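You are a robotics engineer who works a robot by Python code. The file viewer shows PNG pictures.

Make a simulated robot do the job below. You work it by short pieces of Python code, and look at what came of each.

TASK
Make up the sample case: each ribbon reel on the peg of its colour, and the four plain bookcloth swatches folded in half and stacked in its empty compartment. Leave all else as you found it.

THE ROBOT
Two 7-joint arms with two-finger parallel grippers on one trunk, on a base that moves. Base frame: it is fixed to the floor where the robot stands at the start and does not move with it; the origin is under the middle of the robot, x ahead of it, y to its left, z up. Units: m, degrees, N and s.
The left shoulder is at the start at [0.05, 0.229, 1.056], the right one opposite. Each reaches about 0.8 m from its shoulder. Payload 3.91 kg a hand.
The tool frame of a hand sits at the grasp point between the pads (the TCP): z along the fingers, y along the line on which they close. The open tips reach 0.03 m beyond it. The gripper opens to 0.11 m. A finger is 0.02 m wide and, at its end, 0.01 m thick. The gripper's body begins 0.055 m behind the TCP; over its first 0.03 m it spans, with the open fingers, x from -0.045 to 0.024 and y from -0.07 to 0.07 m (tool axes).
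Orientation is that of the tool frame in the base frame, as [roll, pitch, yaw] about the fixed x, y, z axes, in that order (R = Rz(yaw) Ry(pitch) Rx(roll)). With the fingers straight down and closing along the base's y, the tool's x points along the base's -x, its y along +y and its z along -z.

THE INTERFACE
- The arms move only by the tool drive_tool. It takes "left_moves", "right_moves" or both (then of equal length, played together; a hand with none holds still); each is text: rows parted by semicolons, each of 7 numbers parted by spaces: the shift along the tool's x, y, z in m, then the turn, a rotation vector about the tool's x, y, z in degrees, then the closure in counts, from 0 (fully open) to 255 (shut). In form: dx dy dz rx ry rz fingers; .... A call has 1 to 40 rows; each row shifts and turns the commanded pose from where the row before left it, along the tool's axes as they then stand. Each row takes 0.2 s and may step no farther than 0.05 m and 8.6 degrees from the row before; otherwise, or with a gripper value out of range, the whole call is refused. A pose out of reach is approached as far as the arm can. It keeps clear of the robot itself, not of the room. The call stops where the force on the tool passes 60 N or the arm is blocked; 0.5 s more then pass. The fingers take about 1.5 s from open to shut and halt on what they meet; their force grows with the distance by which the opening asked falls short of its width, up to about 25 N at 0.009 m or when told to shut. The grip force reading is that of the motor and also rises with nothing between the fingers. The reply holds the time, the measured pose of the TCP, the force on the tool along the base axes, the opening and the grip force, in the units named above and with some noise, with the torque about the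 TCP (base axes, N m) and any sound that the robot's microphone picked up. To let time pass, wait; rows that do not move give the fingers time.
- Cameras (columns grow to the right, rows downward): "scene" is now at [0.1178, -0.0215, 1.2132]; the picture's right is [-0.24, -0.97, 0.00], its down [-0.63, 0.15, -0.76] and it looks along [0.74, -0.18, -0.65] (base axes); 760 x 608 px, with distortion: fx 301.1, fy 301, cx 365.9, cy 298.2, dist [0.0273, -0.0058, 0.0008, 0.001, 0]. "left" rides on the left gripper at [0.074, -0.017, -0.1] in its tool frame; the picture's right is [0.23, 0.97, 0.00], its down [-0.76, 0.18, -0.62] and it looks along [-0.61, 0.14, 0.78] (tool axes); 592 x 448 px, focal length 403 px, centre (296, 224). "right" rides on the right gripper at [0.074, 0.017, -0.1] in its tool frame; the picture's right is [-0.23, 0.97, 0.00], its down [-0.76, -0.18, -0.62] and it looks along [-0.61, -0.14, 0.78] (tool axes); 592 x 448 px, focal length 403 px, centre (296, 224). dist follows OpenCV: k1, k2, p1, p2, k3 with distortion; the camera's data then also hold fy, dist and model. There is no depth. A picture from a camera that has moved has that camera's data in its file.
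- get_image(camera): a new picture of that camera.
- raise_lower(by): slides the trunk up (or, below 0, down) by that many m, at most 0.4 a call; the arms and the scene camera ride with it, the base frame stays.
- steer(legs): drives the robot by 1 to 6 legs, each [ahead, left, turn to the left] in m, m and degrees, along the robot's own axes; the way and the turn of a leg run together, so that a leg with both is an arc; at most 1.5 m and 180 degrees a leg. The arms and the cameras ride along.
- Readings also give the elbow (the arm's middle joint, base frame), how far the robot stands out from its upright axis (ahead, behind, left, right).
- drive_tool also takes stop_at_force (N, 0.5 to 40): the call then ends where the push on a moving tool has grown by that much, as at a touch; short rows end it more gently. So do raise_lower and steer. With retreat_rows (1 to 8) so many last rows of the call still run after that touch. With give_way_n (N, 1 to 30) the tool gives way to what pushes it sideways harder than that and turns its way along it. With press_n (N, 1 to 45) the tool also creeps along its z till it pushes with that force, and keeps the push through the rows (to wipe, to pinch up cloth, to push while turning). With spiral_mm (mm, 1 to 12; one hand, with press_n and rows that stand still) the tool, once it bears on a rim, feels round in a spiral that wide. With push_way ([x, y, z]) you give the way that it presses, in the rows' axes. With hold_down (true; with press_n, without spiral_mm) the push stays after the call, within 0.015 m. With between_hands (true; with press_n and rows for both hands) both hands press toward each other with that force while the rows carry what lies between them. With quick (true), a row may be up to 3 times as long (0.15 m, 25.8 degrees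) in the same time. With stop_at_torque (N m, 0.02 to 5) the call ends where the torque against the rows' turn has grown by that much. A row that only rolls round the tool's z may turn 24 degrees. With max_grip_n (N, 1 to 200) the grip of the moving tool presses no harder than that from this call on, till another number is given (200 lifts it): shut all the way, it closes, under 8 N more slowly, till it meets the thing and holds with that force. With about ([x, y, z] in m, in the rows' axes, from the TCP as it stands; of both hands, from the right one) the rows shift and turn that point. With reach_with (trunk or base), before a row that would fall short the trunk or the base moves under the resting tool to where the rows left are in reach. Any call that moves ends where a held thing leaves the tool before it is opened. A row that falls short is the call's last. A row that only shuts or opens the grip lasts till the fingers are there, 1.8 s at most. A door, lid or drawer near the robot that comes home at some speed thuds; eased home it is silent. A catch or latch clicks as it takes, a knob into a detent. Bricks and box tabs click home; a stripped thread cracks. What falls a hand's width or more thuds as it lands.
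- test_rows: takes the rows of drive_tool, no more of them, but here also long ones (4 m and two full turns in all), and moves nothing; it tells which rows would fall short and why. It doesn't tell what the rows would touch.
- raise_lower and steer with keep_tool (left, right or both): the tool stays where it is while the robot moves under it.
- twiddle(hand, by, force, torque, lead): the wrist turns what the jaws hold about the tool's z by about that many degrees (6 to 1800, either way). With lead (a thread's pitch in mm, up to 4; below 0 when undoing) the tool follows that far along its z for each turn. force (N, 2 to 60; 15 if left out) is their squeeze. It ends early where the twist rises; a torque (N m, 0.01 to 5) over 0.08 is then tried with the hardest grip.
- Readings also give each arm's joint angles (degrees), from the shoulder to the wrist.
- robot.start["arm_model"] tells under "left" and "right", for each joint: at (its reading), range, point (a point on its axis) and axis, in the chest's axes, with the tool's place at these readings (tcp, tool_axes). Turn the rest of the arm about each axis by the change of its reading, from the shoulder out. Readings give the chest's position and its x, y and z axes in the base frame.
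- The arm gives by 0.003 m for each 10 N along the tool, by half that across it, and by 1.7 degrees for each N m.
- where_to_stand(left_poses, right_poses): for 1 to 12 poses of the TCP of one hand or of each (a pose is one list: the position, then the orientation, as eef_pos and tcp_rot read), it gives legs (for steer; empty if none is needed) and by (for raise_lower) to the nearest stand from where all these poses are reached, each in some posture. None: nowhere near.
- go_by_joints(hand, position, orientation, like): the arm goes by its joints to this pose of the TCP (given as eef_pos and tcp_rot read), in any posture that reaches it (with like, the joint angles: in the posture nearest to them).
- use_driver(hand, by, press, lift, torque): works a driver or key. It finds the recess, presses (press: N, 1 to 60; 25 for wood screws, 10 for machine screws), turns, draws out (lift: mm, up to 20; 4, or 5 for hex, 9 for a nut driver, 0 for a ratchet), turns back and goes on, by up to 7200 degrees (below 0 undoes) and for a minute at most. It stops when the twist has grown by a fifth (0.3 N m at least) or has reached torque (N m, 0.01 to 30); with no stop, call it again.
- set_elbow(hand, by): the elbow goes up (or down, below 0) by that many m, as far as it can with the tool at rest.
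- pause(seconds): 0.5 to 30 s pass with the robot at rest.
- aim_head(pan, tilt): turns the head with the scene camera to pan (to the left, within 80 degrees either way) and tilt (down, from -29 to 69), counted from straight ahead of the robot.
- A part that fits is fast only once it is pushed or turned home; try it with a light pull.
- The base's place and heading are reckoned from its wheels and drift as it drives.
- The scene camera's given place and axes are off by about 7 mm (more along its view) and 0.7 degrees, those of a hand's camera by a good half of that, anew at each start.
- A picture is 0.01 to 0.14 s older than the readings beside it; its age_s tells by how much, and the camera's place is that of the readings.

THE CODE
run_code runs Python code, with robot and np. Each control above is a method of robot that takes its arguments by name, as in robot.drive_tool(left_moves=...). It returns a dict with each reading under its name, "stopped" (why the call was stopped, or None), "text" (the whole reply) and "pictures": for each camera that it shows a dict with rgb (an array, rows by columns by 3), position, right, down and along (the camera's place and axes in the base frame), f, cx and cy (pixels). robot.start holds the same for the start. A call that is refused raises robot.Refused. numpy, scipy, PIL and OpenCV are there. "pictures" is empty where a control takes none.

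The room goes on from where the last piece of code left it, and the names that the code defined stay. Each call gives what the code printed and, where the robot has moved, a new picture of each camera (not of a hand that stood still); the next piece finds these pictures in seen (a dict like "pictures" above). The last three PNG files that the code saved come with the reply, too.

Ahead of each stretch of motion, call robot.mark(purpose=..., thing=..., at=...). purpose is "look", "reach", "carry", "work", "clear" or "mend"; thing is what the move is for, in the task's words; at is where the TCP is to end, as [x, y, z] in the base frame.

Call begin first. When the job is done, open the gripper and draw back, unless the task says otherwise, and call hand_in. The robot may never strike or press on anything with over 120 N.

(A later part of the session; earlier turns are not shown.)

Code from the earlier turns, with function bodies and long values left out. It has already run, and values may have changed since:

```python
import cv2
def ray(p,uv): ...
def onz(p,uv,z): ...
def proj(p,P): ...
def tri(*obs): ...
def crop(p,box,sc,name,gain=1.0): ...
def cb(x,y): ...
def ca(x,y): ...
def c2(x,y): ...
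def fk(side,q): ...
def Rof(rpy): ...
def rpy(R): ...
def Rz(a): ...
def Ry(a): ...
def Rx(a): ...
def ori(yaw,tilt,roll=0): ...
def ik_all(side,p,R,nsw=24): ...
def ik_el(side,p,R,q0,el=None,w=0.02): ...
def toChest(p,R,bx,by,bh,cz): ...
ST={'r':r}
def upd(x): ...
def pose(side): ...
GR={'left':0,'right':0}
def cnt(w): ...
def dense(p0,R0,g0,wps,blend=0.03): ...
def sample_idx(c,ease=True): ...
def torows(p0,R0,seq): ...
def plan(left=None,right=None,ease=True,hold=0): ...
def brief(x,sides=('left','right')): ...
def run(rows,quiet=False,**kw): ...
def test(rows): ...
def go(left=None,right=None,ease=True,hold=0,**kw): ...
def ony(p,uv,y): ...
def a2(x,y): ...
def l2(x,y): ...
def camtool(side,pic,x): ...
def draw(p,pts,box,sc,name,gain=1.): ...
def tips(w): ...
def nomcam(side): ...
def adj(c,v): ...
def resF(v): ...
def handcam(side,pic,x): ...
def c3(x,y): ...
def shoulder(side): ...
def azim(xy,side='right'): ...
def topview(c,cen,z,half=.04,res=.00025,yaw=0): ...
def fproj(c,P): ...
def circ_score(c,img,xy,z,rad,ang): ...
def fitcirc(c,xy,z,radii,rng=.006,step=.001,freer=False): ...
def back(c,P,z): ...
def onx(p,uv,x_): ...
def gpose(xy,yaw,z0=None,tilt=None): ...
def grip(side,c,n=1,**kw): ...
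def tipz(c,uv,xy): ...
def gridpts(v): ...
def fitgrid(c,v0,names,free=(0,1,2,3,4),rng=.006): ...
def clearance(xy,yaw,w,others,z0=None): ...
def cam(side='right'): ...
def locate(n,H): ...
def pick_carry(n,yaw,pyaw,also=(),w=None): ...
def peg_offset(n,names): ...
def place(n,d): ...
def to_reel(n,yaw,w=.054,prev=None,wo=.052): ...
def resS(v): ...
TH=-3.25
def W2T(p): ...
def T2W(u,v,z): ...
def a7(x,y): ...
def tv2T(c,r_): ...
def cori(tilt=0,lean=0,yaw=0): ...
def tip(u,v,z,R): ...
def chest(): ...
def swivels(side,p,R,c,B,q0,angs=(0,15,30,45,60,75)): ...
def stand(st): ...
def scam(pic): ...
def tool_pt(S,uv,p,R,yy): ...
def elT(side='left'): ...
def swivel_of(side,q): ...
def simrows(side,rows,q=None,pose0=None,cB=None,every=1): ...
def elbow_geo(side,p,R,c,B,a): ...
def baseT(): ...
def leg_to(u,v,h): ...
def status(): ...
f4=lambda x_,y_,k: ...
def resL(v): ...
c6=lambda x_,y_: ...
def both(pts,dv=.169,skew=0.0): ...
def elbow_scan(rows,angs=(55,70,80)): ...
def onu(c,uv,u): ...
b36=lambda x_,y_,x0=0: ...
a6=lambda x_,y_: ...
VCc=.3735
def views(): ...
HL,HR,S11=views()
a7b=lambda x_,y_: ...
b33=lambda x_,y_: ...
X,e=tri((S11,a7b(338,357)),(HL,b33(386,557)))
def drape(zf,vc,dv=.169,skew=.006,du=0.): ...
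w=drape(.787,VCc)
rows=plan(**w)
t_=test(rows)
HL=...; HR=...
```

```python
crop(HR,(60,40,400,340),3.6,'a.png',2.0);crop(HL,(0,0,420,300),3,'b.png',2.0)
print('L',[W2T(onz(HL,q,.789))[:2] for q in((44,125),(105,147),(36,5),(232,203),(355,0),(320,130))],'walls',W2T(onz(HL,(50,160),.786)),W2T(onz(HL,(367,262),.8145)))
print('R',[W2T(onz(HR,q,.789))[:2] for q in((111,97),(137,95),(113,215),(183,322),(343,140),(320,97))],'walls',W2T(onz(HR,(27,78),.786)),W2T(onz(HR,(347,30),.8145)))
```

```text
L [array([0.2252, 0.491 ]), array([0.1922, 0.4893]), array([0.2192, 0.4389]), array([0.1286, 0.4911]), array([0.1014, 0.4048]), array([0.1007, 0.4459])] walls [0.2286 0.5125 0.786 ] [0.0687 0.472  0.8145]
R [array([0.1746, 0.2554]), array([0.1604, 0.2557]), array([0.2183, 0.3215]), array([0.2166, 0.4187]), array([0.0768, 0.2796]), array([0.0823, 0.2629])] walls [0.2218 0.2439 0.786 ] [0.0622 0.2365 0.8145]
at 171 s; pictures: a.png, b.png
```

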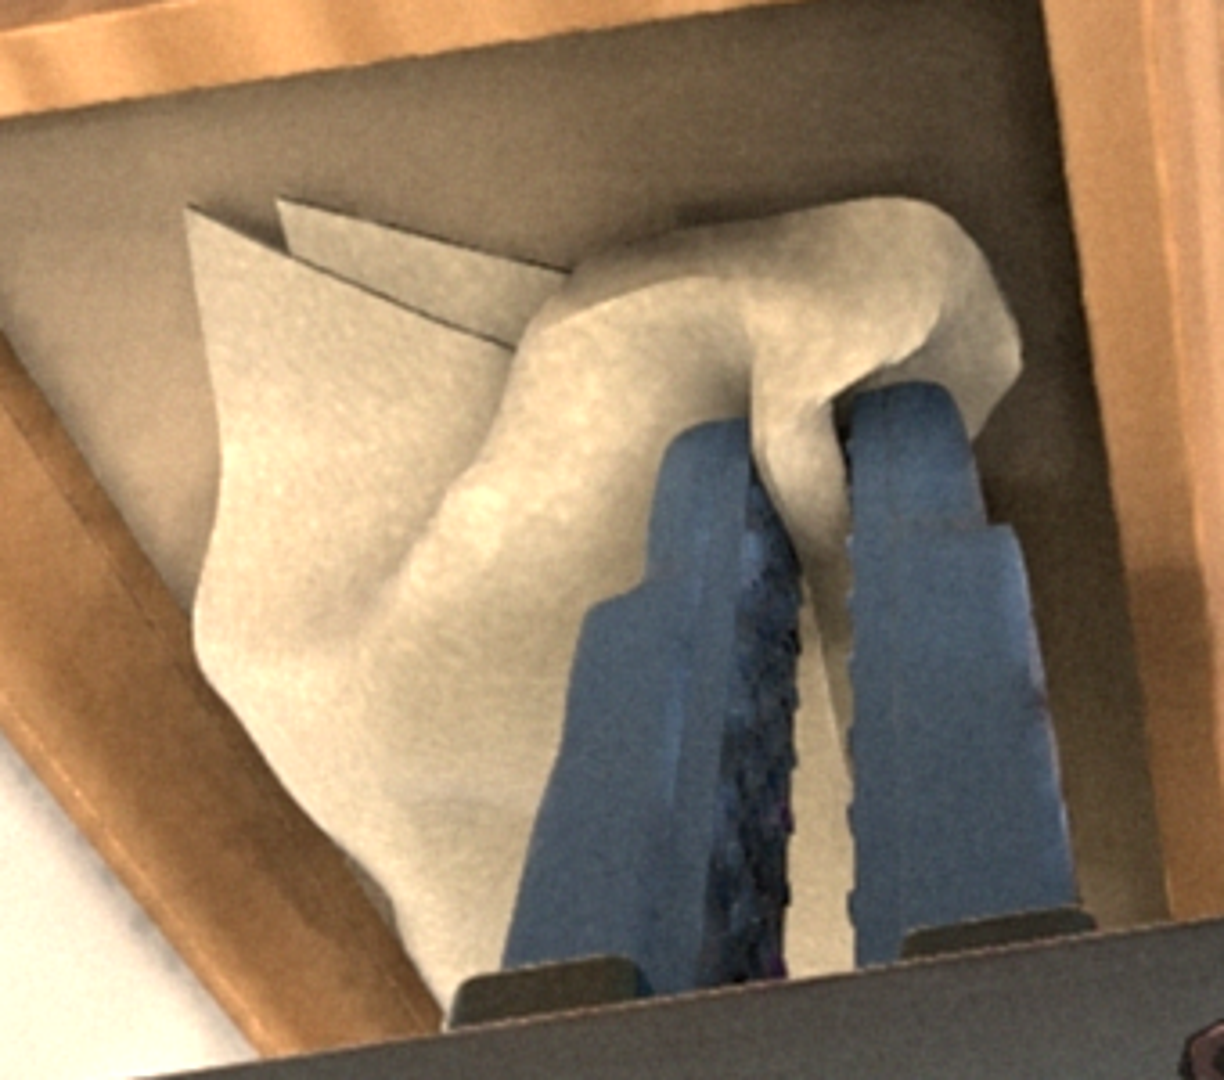

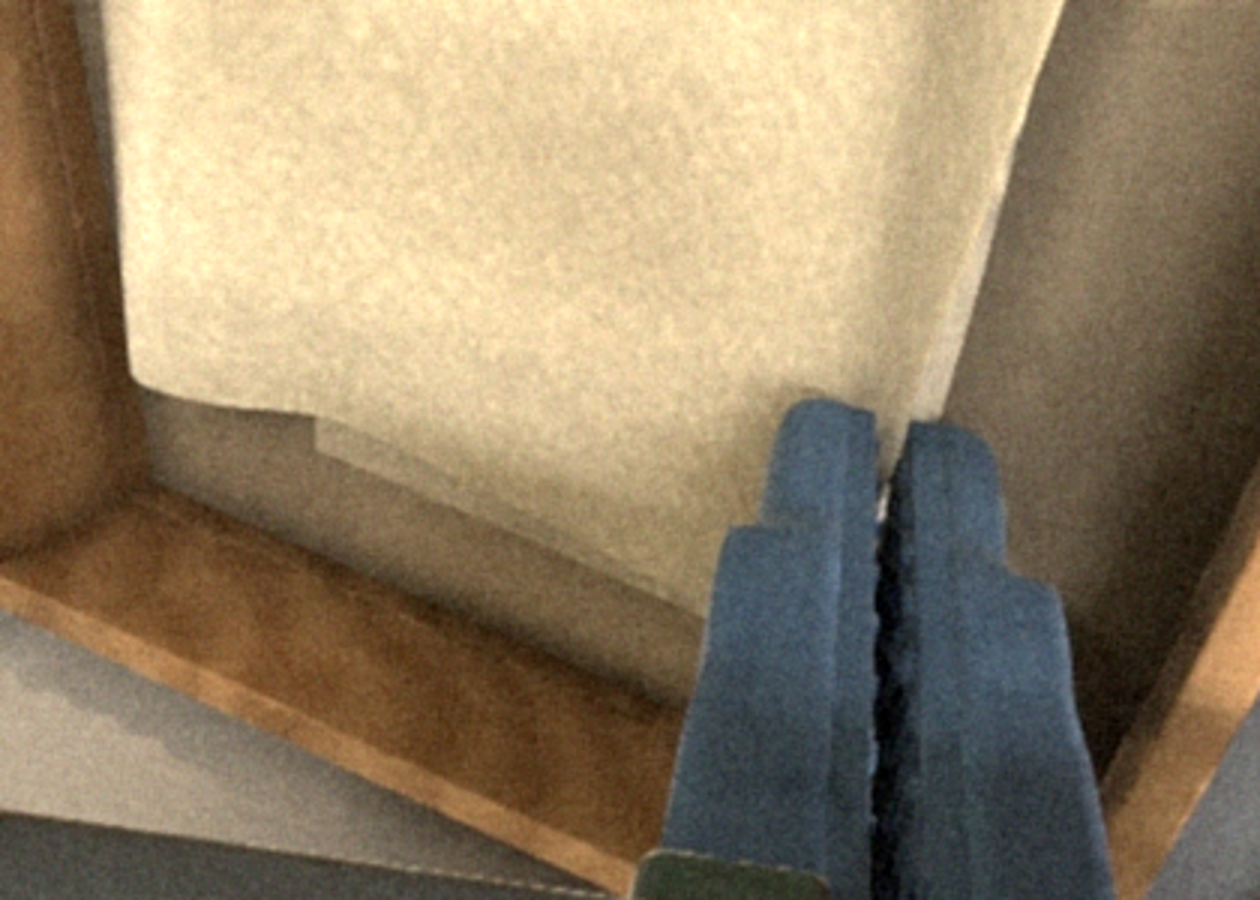

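```python
pl_,Rl_=pose('left');pr_,Rr_=pose('right');fw=Rz(TH)@[1,0,0];up=np.array([0,0,1.])
robot.mark(purpose="clear",thing="cream bookcloth swatch",at=[float(a) for a in pr_+[0,0,.06]])
r1=plan(left=[dict(p=pl_+.003*fw+.002*up,g=cnt(.022),v=.002)],right=[dict(p=pr_+.004*fw+.002*up,g=cnt(.028),v=.002)],ease=False,hold=1)
x=run(r1,quiet=True);status()
pl_,Rl_=pose('left');pr_,Rr_=pose('right')
x=go(left=[dict(p=pl_-.012*fw+.03*up,v=.012),dict(p=pl_-.008*fw+.065*up,v=.02)],right=[dict(p=pr_-.008*fw+.03*up,v=.012),dict(p=pr_-.004*fw+.065*up,v=.02)],quiet=True);status()
HL,HR,S13=views();crop(HR,(60,0,460,340),3,'a.png',2.0);crop(HL,(0,0,460,320),3,'b.png',2.0)
```

```text
base [-0.415  0.001 29.35 ] cz 1.1773
   left tip [0.1076 0.4584 0.7996] elbow [-0.258  0.4    1.06 ] sw 64 F [1.7, 0.7, 1.8] w 0.0223 gf 0.1
   right tip [0.1016 0.2886 0.8   ] elbow [-0.025  0.002  1.074] sw 81 F [0.7, -0.8, -0.9] w 0.0285 gf 0.2
base [-0.415  0.001 29.35 ] cz 1.1778
   left tip [0.1    0.4585 0.8646] elbow [-0.275  0.431  1.081] sw 67 F [1.9, 0.5, 1.9] w 0.0223 gf 0.1
   right tip [0.0979 0.2877 0.8642] elbow [-0.007 -0.009  1.105] sw 82 F [0.7, -0.9, -1.2] w 0.0285 gf 0.0
at 174 s; pictures: scene, right, left, a.png, b.png
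```

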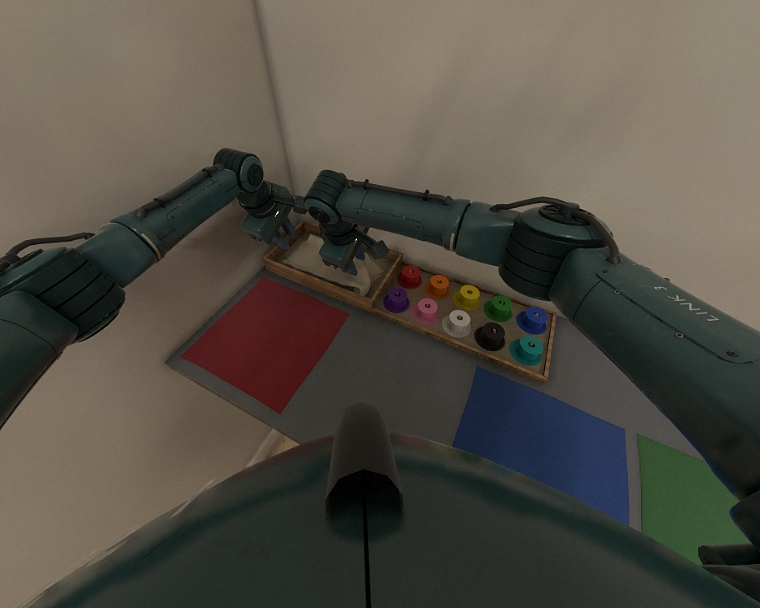

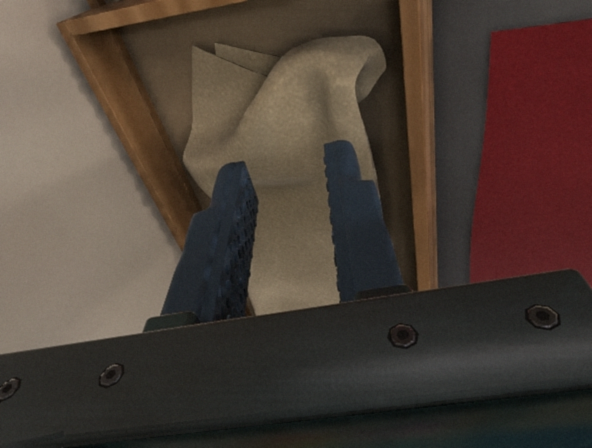

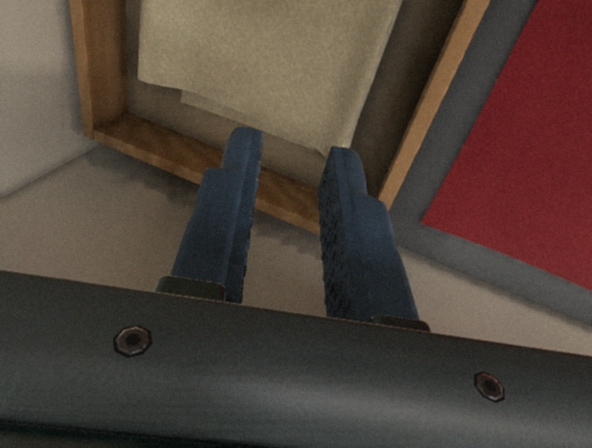

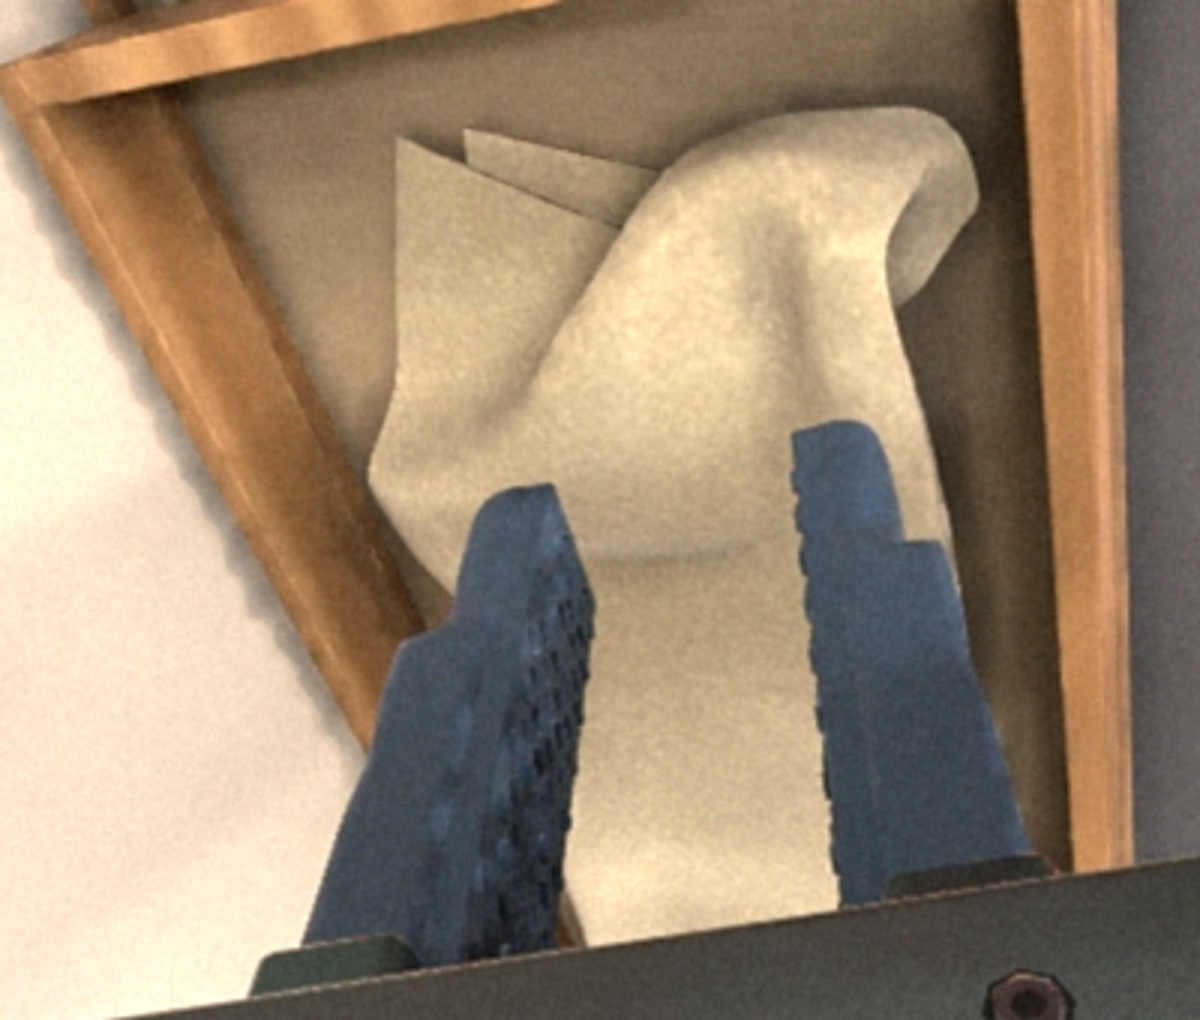

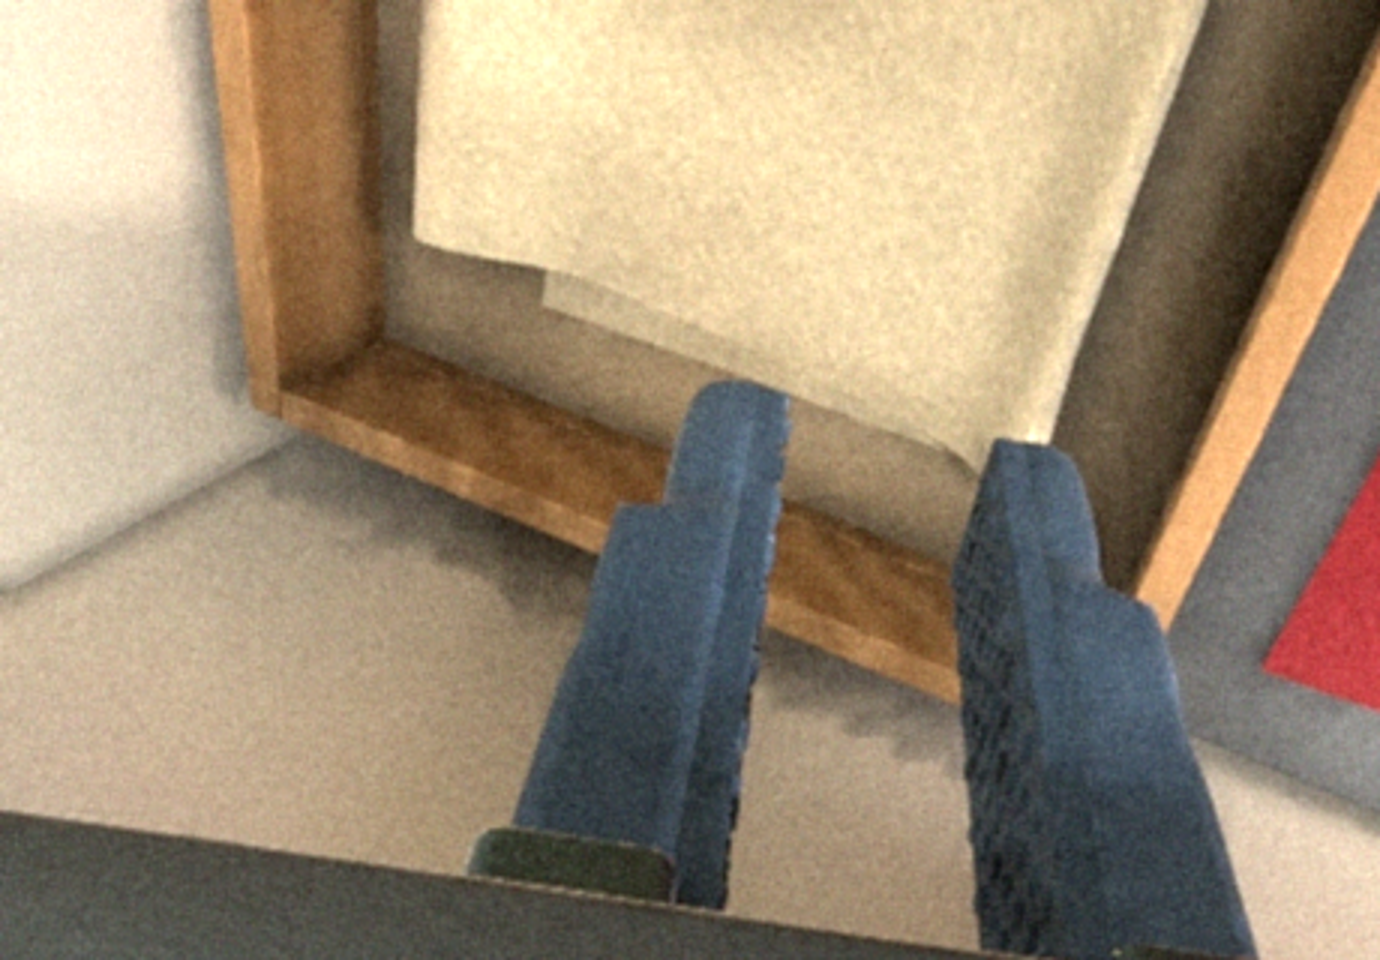

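```python
R=cori(20)
robot.mark(purpose="mend",thing="cream bookcloth swatch",at=[float(a) for a in tip(.127,.456,.795,R)])
x=go(left=[dict(p=tip(.148,.456,.825,R),R=R,v=.025,b=.015),dict(p=tip(.149,.456,.799,R),v=.012)],quiet=True);status()
def stroke(side,dT,n,press,still=3):
    p,R=pose(side);d=R.T@(Rz(TH)@np.array(dT,float))/n
    rows=['0 0 0 0 0 0 %d'%GR[side]]*still+['%.5f %.5f %.5f 0 0 0 %d'%(*d,GR[side])]*n
    return run({side:rows},press_n=press,quiet=True)
x=stroke('left',[-.016,0,0],4,4.5,still=4);print(x['stopped']);status()
HL=cam('left');crop(HL,(0,0,460,320),3,'b.png',2.0)
```

```text
base [-0.415  0.001 29.35 ] cz 1.1777
   left tip [0.1374 0.4562 0.8305] elbow [-0.21   0.347  1.103] sw 62 F [2.1, 1.0, 2.1] w 0.0223 gf 0.2
   right tip [0.0973 0.2884 0.8643] elbow [-0.007 -0.007  1.105] sw 82 F [0.7, -0.7, -1.1] w 0.0285 gf 0.1
None
base [-0.415  0.001 29.35 ] cz 1.1777
   left tip [0.1377 0.4551 0.828 ] elbow [-0.208  0.344  1.104] sw 62 F [2.0, 0.8, 1.7] w 0.0223 gf 0.1
   right tip [0.0976 0.2879 0.8643] elbow [-0.007 -0.008  1.105] sw 82 F [0.8, -1.0, -0.9] w 0.0285 gf 0.1
at 176 s; pictures: scene, left, b.png
```

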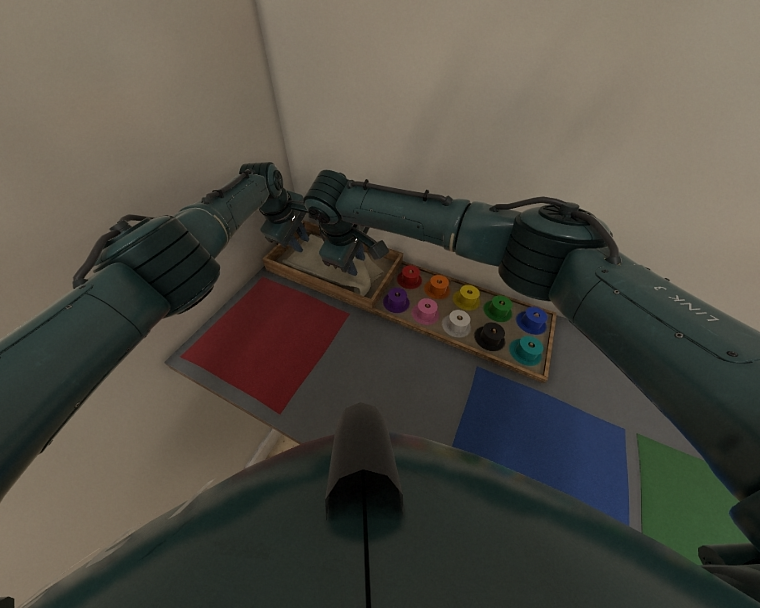

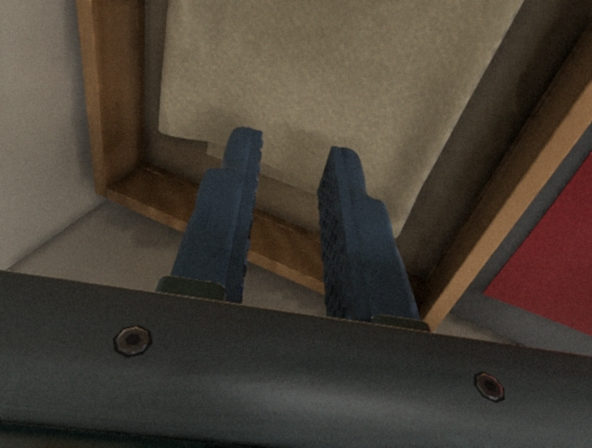

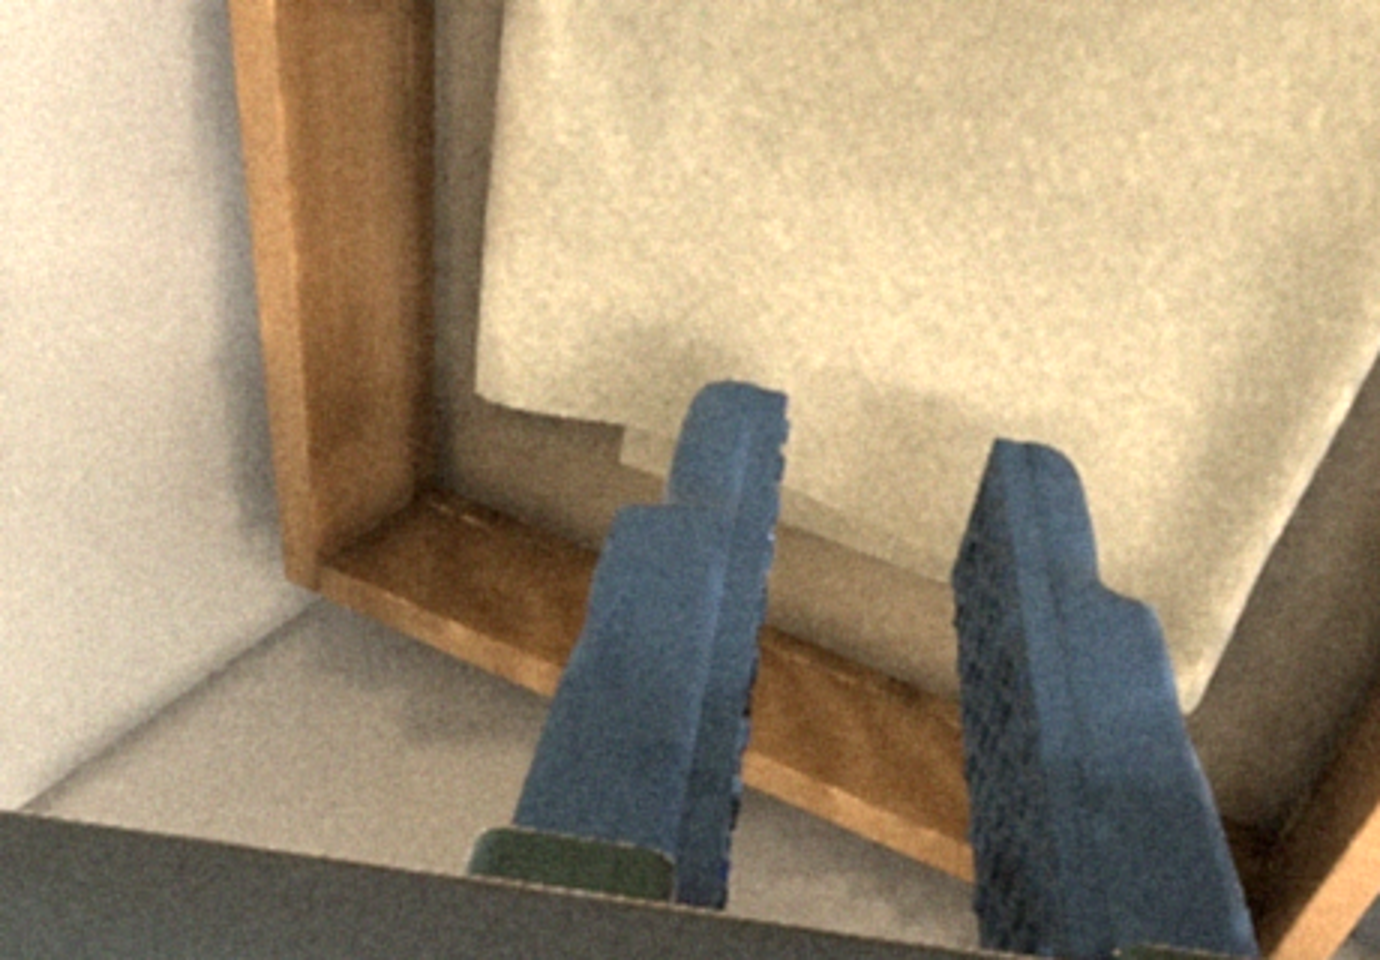

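```python
print(ST['r']['text'])
print(robot.test_rows(left_moves='0 0 0 0 0 0 %d'%GR['left'])['text'])
print(robot.test_rows(left_moves='0 0 -0.005 0 0 0 %d'%GR['left'])['text'])
print(robot.test_rows(left_moves='0 0 0.02 0 0 0 %d'%GR['left'])['text'])
```

```text
clock: 176.1
left_eef_pos: [0.853, 0.6472, 0.8562]
left_tcp_rot: [-159.9, 0.0, -93.4]
left_ft_force: [2.0, 0.8, 1.7]
left_wrist_torque: [-0.1, 0.32, -0.01]
left_gripper_width: 0.0223
left_gripper_force: 0.1
left_joint angles: [74.5, -2.8, -63.3, 8.5, 68.3, -59.7, 68.1]
left_elbow: [0.512, 0.5551, 1.1036]
left hand out of reach, approached as far as the arm can: row 3 (row 3: the arm is stretched; short by 0.0 m and 0.0 degrees)
right_eef_pos: [0.8035, 0.4827, 0.8925]
right_tcp_rot: [-159.9, -0.4, -93.4]
right_ft_force: [0.8, -1.0, -0.9]
right_wrist_torque: [0.12, 0.03, 0.02]
right_gripper_width: 0.0285
right_gripper_force: 0.1
right_joint angles: [76.4, 0.0, -88.3, 58.1, 57.3, -84.4, 0.3]
right_elbow: [0.693, 0.1921, 1.1051]
left joints allow a turn about the tool's z of: [0.0, 0.0]
trunk travel left (down, up): [-0.397, 0.106]
robot x, y, heading: [0.2858, 0.2243, 26.1]
stands out: [0.74, 0.3, 0.3, 0.3]
chest position: [0.2851, 0.2235, 1.1777]
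chest axes: [[0.8961, 0.4439, 0.0], [-0.4439, 0.8961, 0.0], [0.0, 0.0, 1.0]]
head pan, tilt: [-3.0, 50.0]
every row is in reach
every row is in reach
left hand would fall short: row 1 (row 1: the arm is stretched; short by 0.02 m and 0.0 degrees; the last pose is in reach with the trunk moved by -0.05 m; with reach_with the robot looks for a place from which the rows are in reach)
at 176 s; pictures: scene
```

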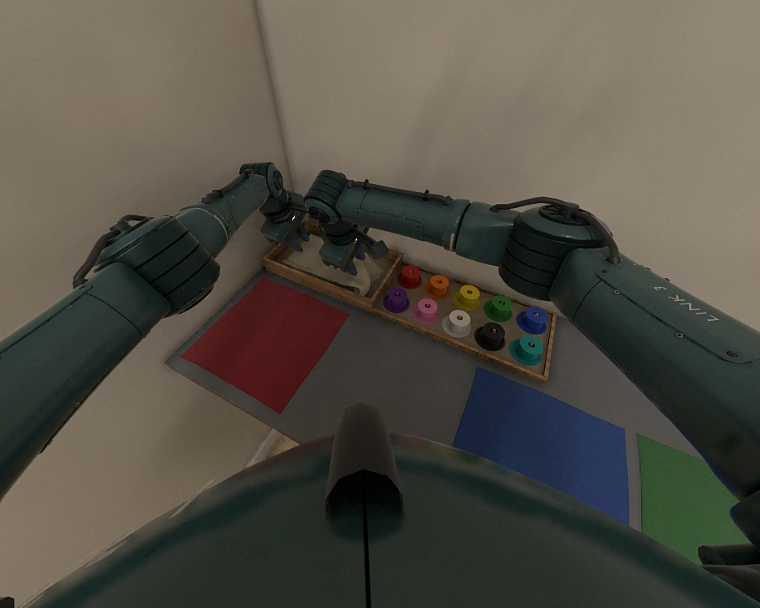

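```python
def ok(rows):
    t=robot.test_rows(**{k+'_moves':'; '.join(v[:40]) for k,v in rows.items()})['text']
    if 'every row is in reach' not in t: print('TEST:',t);return False
    return True
def gs(left=None,right=None,ease=True,hold=0,**kw):
    rows=plan(left,right,ease,hold);assert ok(rows)
    x=run(rows,quiet=True,**kw)
    for l in x['text'].split('\n'):
        if any(k in l for k in('reach','stopped','sound','heard','thud','left the')): print('!!',l)
    return x
R=cori(32)
x=gs(left=[dict(p=tip(.140,.456,.818,R),R=R,v=.02,b=.008),dict(p=tip(.142,.456,.803,R),v=.01)]);status()
x=stroke('left',[-.016,0,0],4,4.0,still=4);print(x['stopped']);status()
HL=cam('left');crop(HL,(0,0,460,320),3,'b.png',2.0)
```

```text
base [-0.415  0.001 29.35 ] cz 1.1767
   left tip [0.1428 0.4566 0.8031] elbow [-0.262  0.398  1.048] sw 62 F [1.8, 0.0, 1.6] w 0.0223 gf 0.2
   right tip [0.0976 0.2879 0.8643] elbow [-0.007 -0.008  1.105] sw 82 F [0.6, -1.0, -0.6] w 0.0285 gf 0.0
None
base [-0.415  0.001 29.25 ] cz 1.1768
   left tip [0.1342 0.456  0.8005] elbow [-0.275  0.407  1.041] sw 63 F [3.7, 0.1, 8.6] w 0.0212 gf 0.1
   right tip [0.0973 0.2875 0.8647] elbow [-0.007 -0.008  1.105] sw 82 F [0.6, -1.2, -1.1] w 0.0285 gf 0.0
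at 180 s; pictures: scene, left, b.png
```

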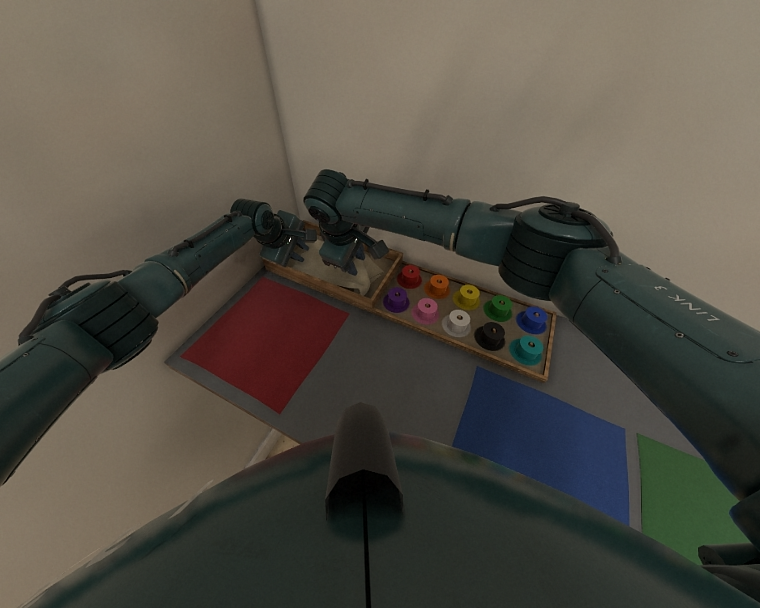

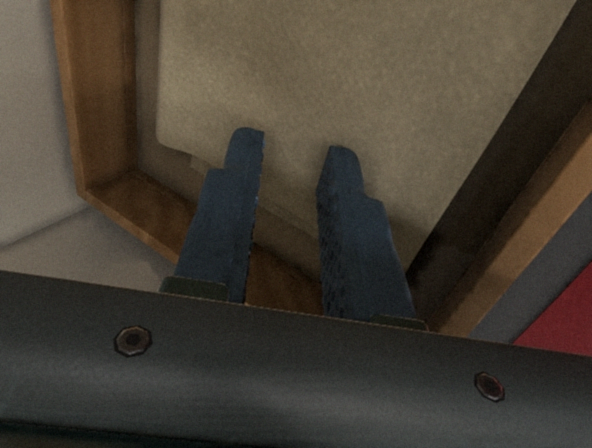

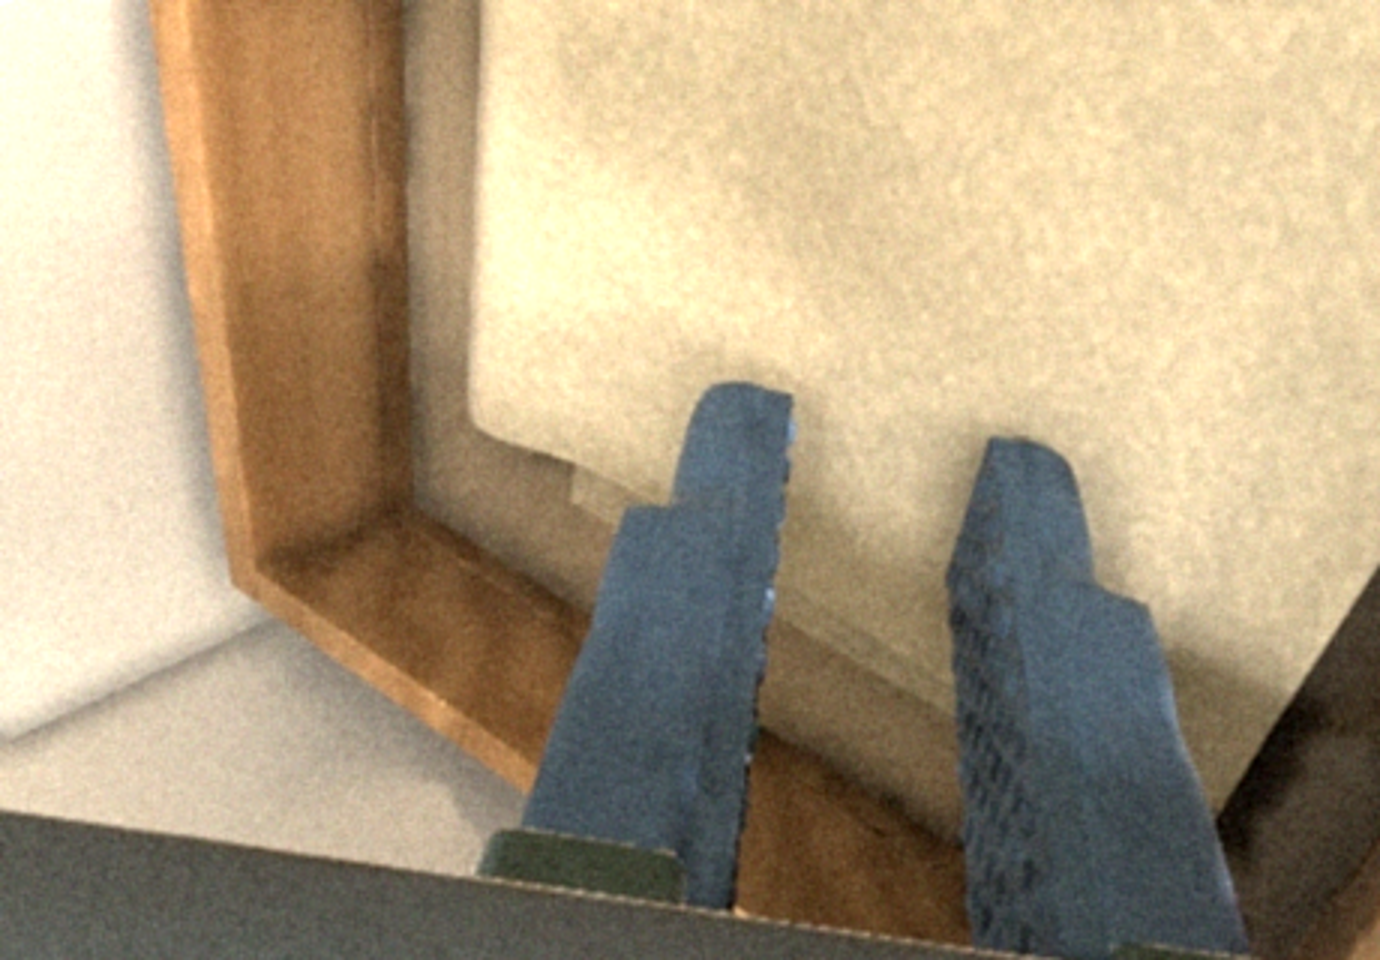

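```python
b3=lambda x_,y_:(x_/3-.33,y_/3-.33)
print('top corner',W2T(onz(HL,b3(470,422),.789)),'bottom corner',W2T(onz(HL,b3(572,503),.788)),'crease',W2T(onz(HL,b3(1225,805),.792)),W2T(onz(HL,b3(1378,560),.792)),'floor corner',W2T(onz(HL,b3(412,505),.786)),'top inner',W2T(onz(HL,b3(255,570),.8145)),'near wall',W2T(onz(HL,(465,342),.8145)))
S14=scam(seen['scene'])
crop(np.hstack([S13['rgb'][225:390,250:570],S14['rgb'][225:390,250:570]]),(0,0,640,165),2.5,'a.png',2.0)
for box in[(256,250,300,285),(520,350,565,390),(385,285,450,330)]:
    a_=S13['rgb'][box[1]:box[3],box[0]:box[2]].mean(2).astype(np.float32);b_=S14['rgb'][box[1]:box[3],box[0]:box[2]].mean(2).astype(np.float32)
    print(box,cv2.phaseCorrelate(a_,b_,cv2.createHanningWindow(a_.shape[::-1],cv2.CV_32F)))
```

```text
top corner [0.2114 0.4875 0.789 ] bottom corner [0.1903 0.492  0.788 ] crease [0.0828 0.4772 0.792 ] [0.0817 0.4406 0.792 ] floor corner [0.2284 0.5131 0.786 ] top inner [0.2319 0.5162 0.8145] near wall [0.058  0.4736 0.8145]
(256, 250, 300, 285) ((-0.003170010034320825, 0.49395329286972967), 0.5225683789194366)
(520, 350, 565, 390) ((0.7026343761393576, -0.25570514739136385), 0.9878977420594958)
(385, 285, 450, 330) ((0.22814490832712409, 0.26344045516756864), 0.9631532551329813)
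at 180 s; pictures: a.png
```

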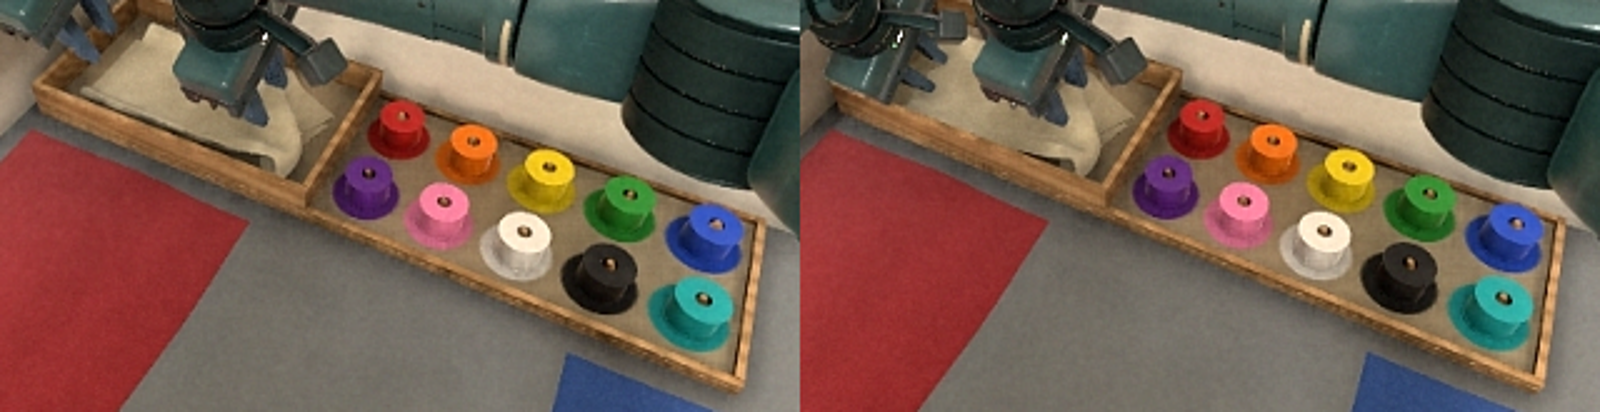

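```python
pl_,Rl_=pose('left')
robot.mark(purpose="mend",thing="cream bookcloth swatch",at=[float(a) for a in tip(.15,.256,.795,cori(28,-8))])
Rm=cori(28,-8)
x=gs(left=[dict(p=pl_-.013*fw+.0006*up,v=.002)],right=[dict(p=tip(.150,.257,.828,Rm),R=Rm,g=255,v=.015)],ease=False);status()
HL,HR,S15=views();crop(HL,(0,0,460,320),3,'b.png',2.0);crop(HR,(100,0,460,300),3.6,'a.png',2.0)
```

```text
base [-0.415  0.001 29.35 ] cz 1.1767
   left tip [0.1208 0.456  0.8008] elbow [-0.291  0.421  1.035] sw 64 F [4.3, 0.1, 7.2] w 0.0214 gf 0.2
   right tip [0.1505 0.2577 0.8281] elbow [-0.02   0.004  1.091] sw 86 F [0.7, 0.1, -0.8] w 0.0 gf 19.0
at 181 s; pictures: scene, right, left, b.png, a.png
```

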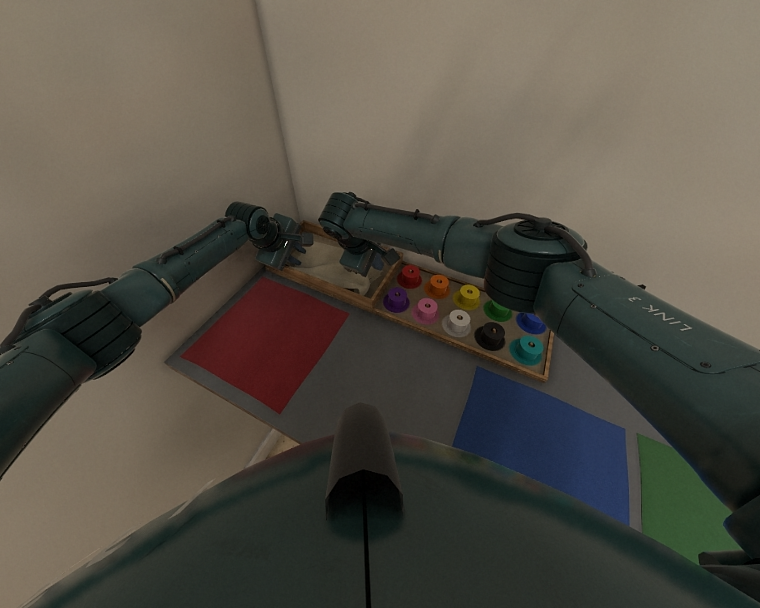

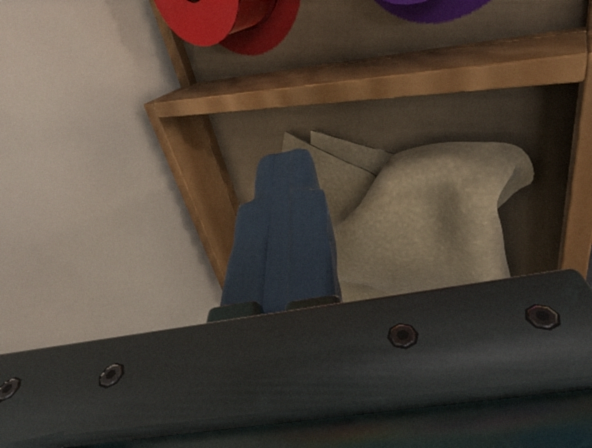

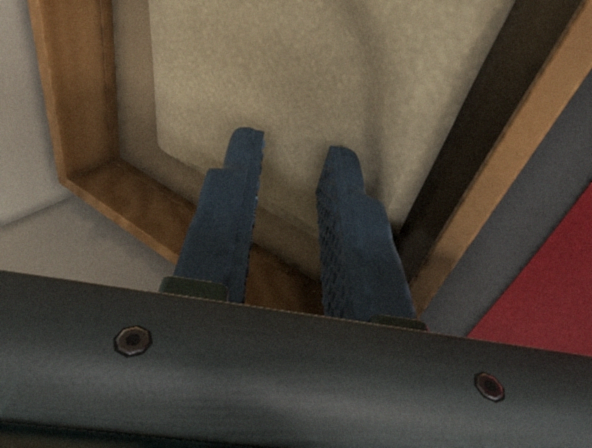

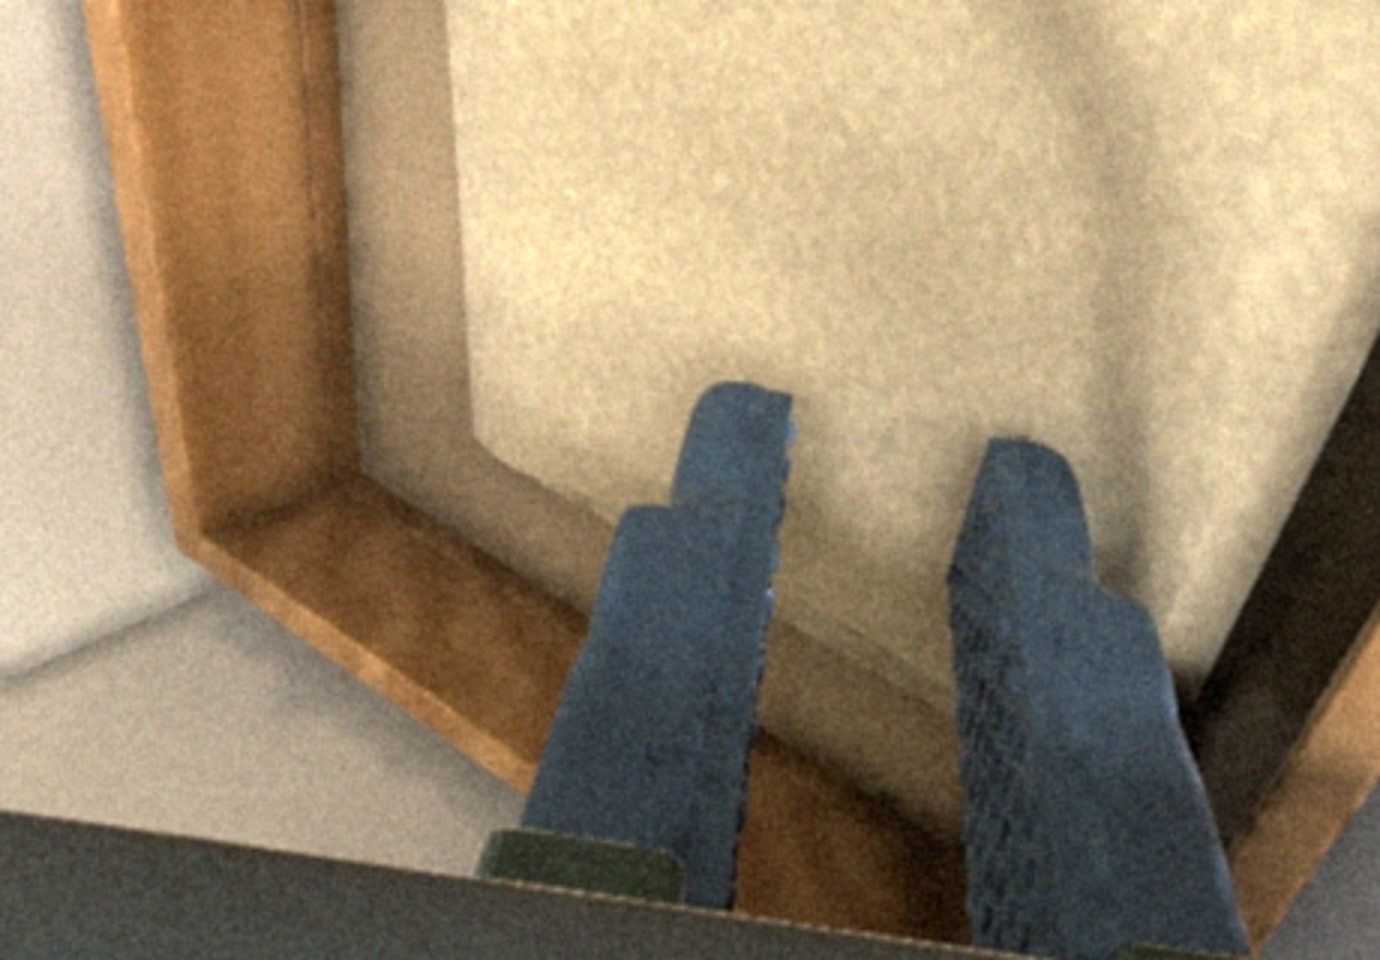

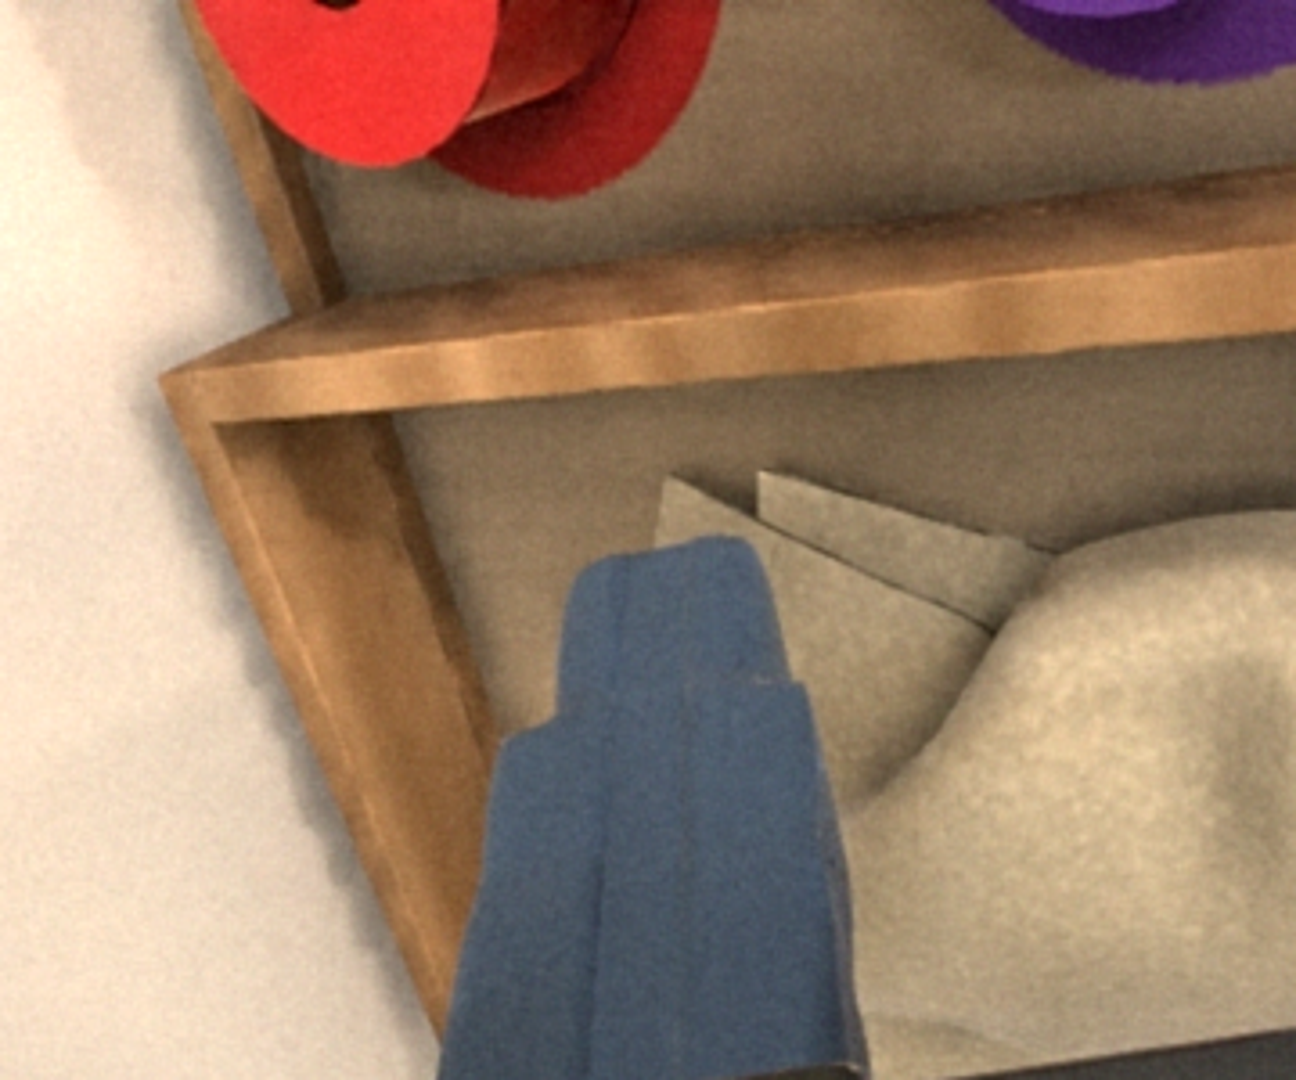

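```python
b36r=lambda x_,y_:(100+x_/3.6-.36,y_/3.6-.36)
for nm,q,z in(('top corner',(667,475),.789),('bot corner',(758,470),.788),('bot edge',(900,510),.788),('bot edge',(1055,553),.788),('top edge',(870,580),.789),('top edge',(993,636),.789),('wall in',(215,422),.8145),('wall in',(800,378),.8145),('wall in',(1290,333),.8145),('far floor',(430,520),.786)): print(nm,W2T(onz(HR,b36r(*q),z)))
print('left top corner',W2T(onz(HL,b3(473,435),.789)),'crease',W2T(onz(HL,b3(1200,695),.796)))
```

```text
top corner [0.1748 0.2551 0.789 ]
bot corner [0.1616 0.2554 0.788 ]
bot edge [0.1428 0.2614 0.788 ]
bot edge [0.1239 0.2673 0.788 ]
top edge [0.1481 0.2703 0.789 ]
top edge [0.1327 0.2779 0.789 ]
wall in [0.2252 0.2356 0.8145]
wall in [0.1382 0.2364 0.8145]
wall in [0.0918 0.2362 0.8145]
far floor [0.2219 0.2615 0.786 ]
left top corner [0.1975 0.4896 0.789 ] crease [0.0775 0.4627 0.796 ]
at 181 s; pictures: none, as the robot has not moved
```

```python
Rm=cori(32,-8)
x=gs(right=[dict(p=tip(.153,.2595,.812,Rm),R=Rm,v=.012),dict(p=tip(.150,.2595,.798,Rm),v=.008)])
x=run({'right':['0 0 0 0 0 0 255']*5},press_n=3,quiet=True);status()
pr_,_=pose('right');lf=Rz(TH)@[0,1,0]
x=gs(right=[dict(p=pr_+.022*fw-.005*lf,v=.005)],ease=False);status()
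HR=cam();crop(HR,(100,0,592,300),3,'a.png',2.0)
```

```text
base [-0.415  0.001 29.35 ] cz 1.1768
   left tip [0.12   0.456  0.8008] elbow [-0.291  0.421  1.035] sw 64 F [4.1, 0.1, 6.9] w 0.0214 gf 0.2
   right tip [0.1522 0.259  0.7945] elbow [-0.035  0.012  1.071] sw 87 F [-1.7, -1.4, 4.8] w 0.0 gf 18.7
base [-0.415  0.001 29.35 ] cz 1.1767
   left tip [0.1201 0.4559 0.8008] elbow [-0.291  0.421  1.035] sw 64 F [3.9, 0.2, 6.9] w 0.0214 gf 0.0
   right tip [0.1733 0.2553 0.7949] elbow [-0.037  0.016  1.072] sw 87 F [-3.1, 0.5, 4.4] w 0.0 gf 19.0
at 186 s; pictures: scene, right, a.png
```

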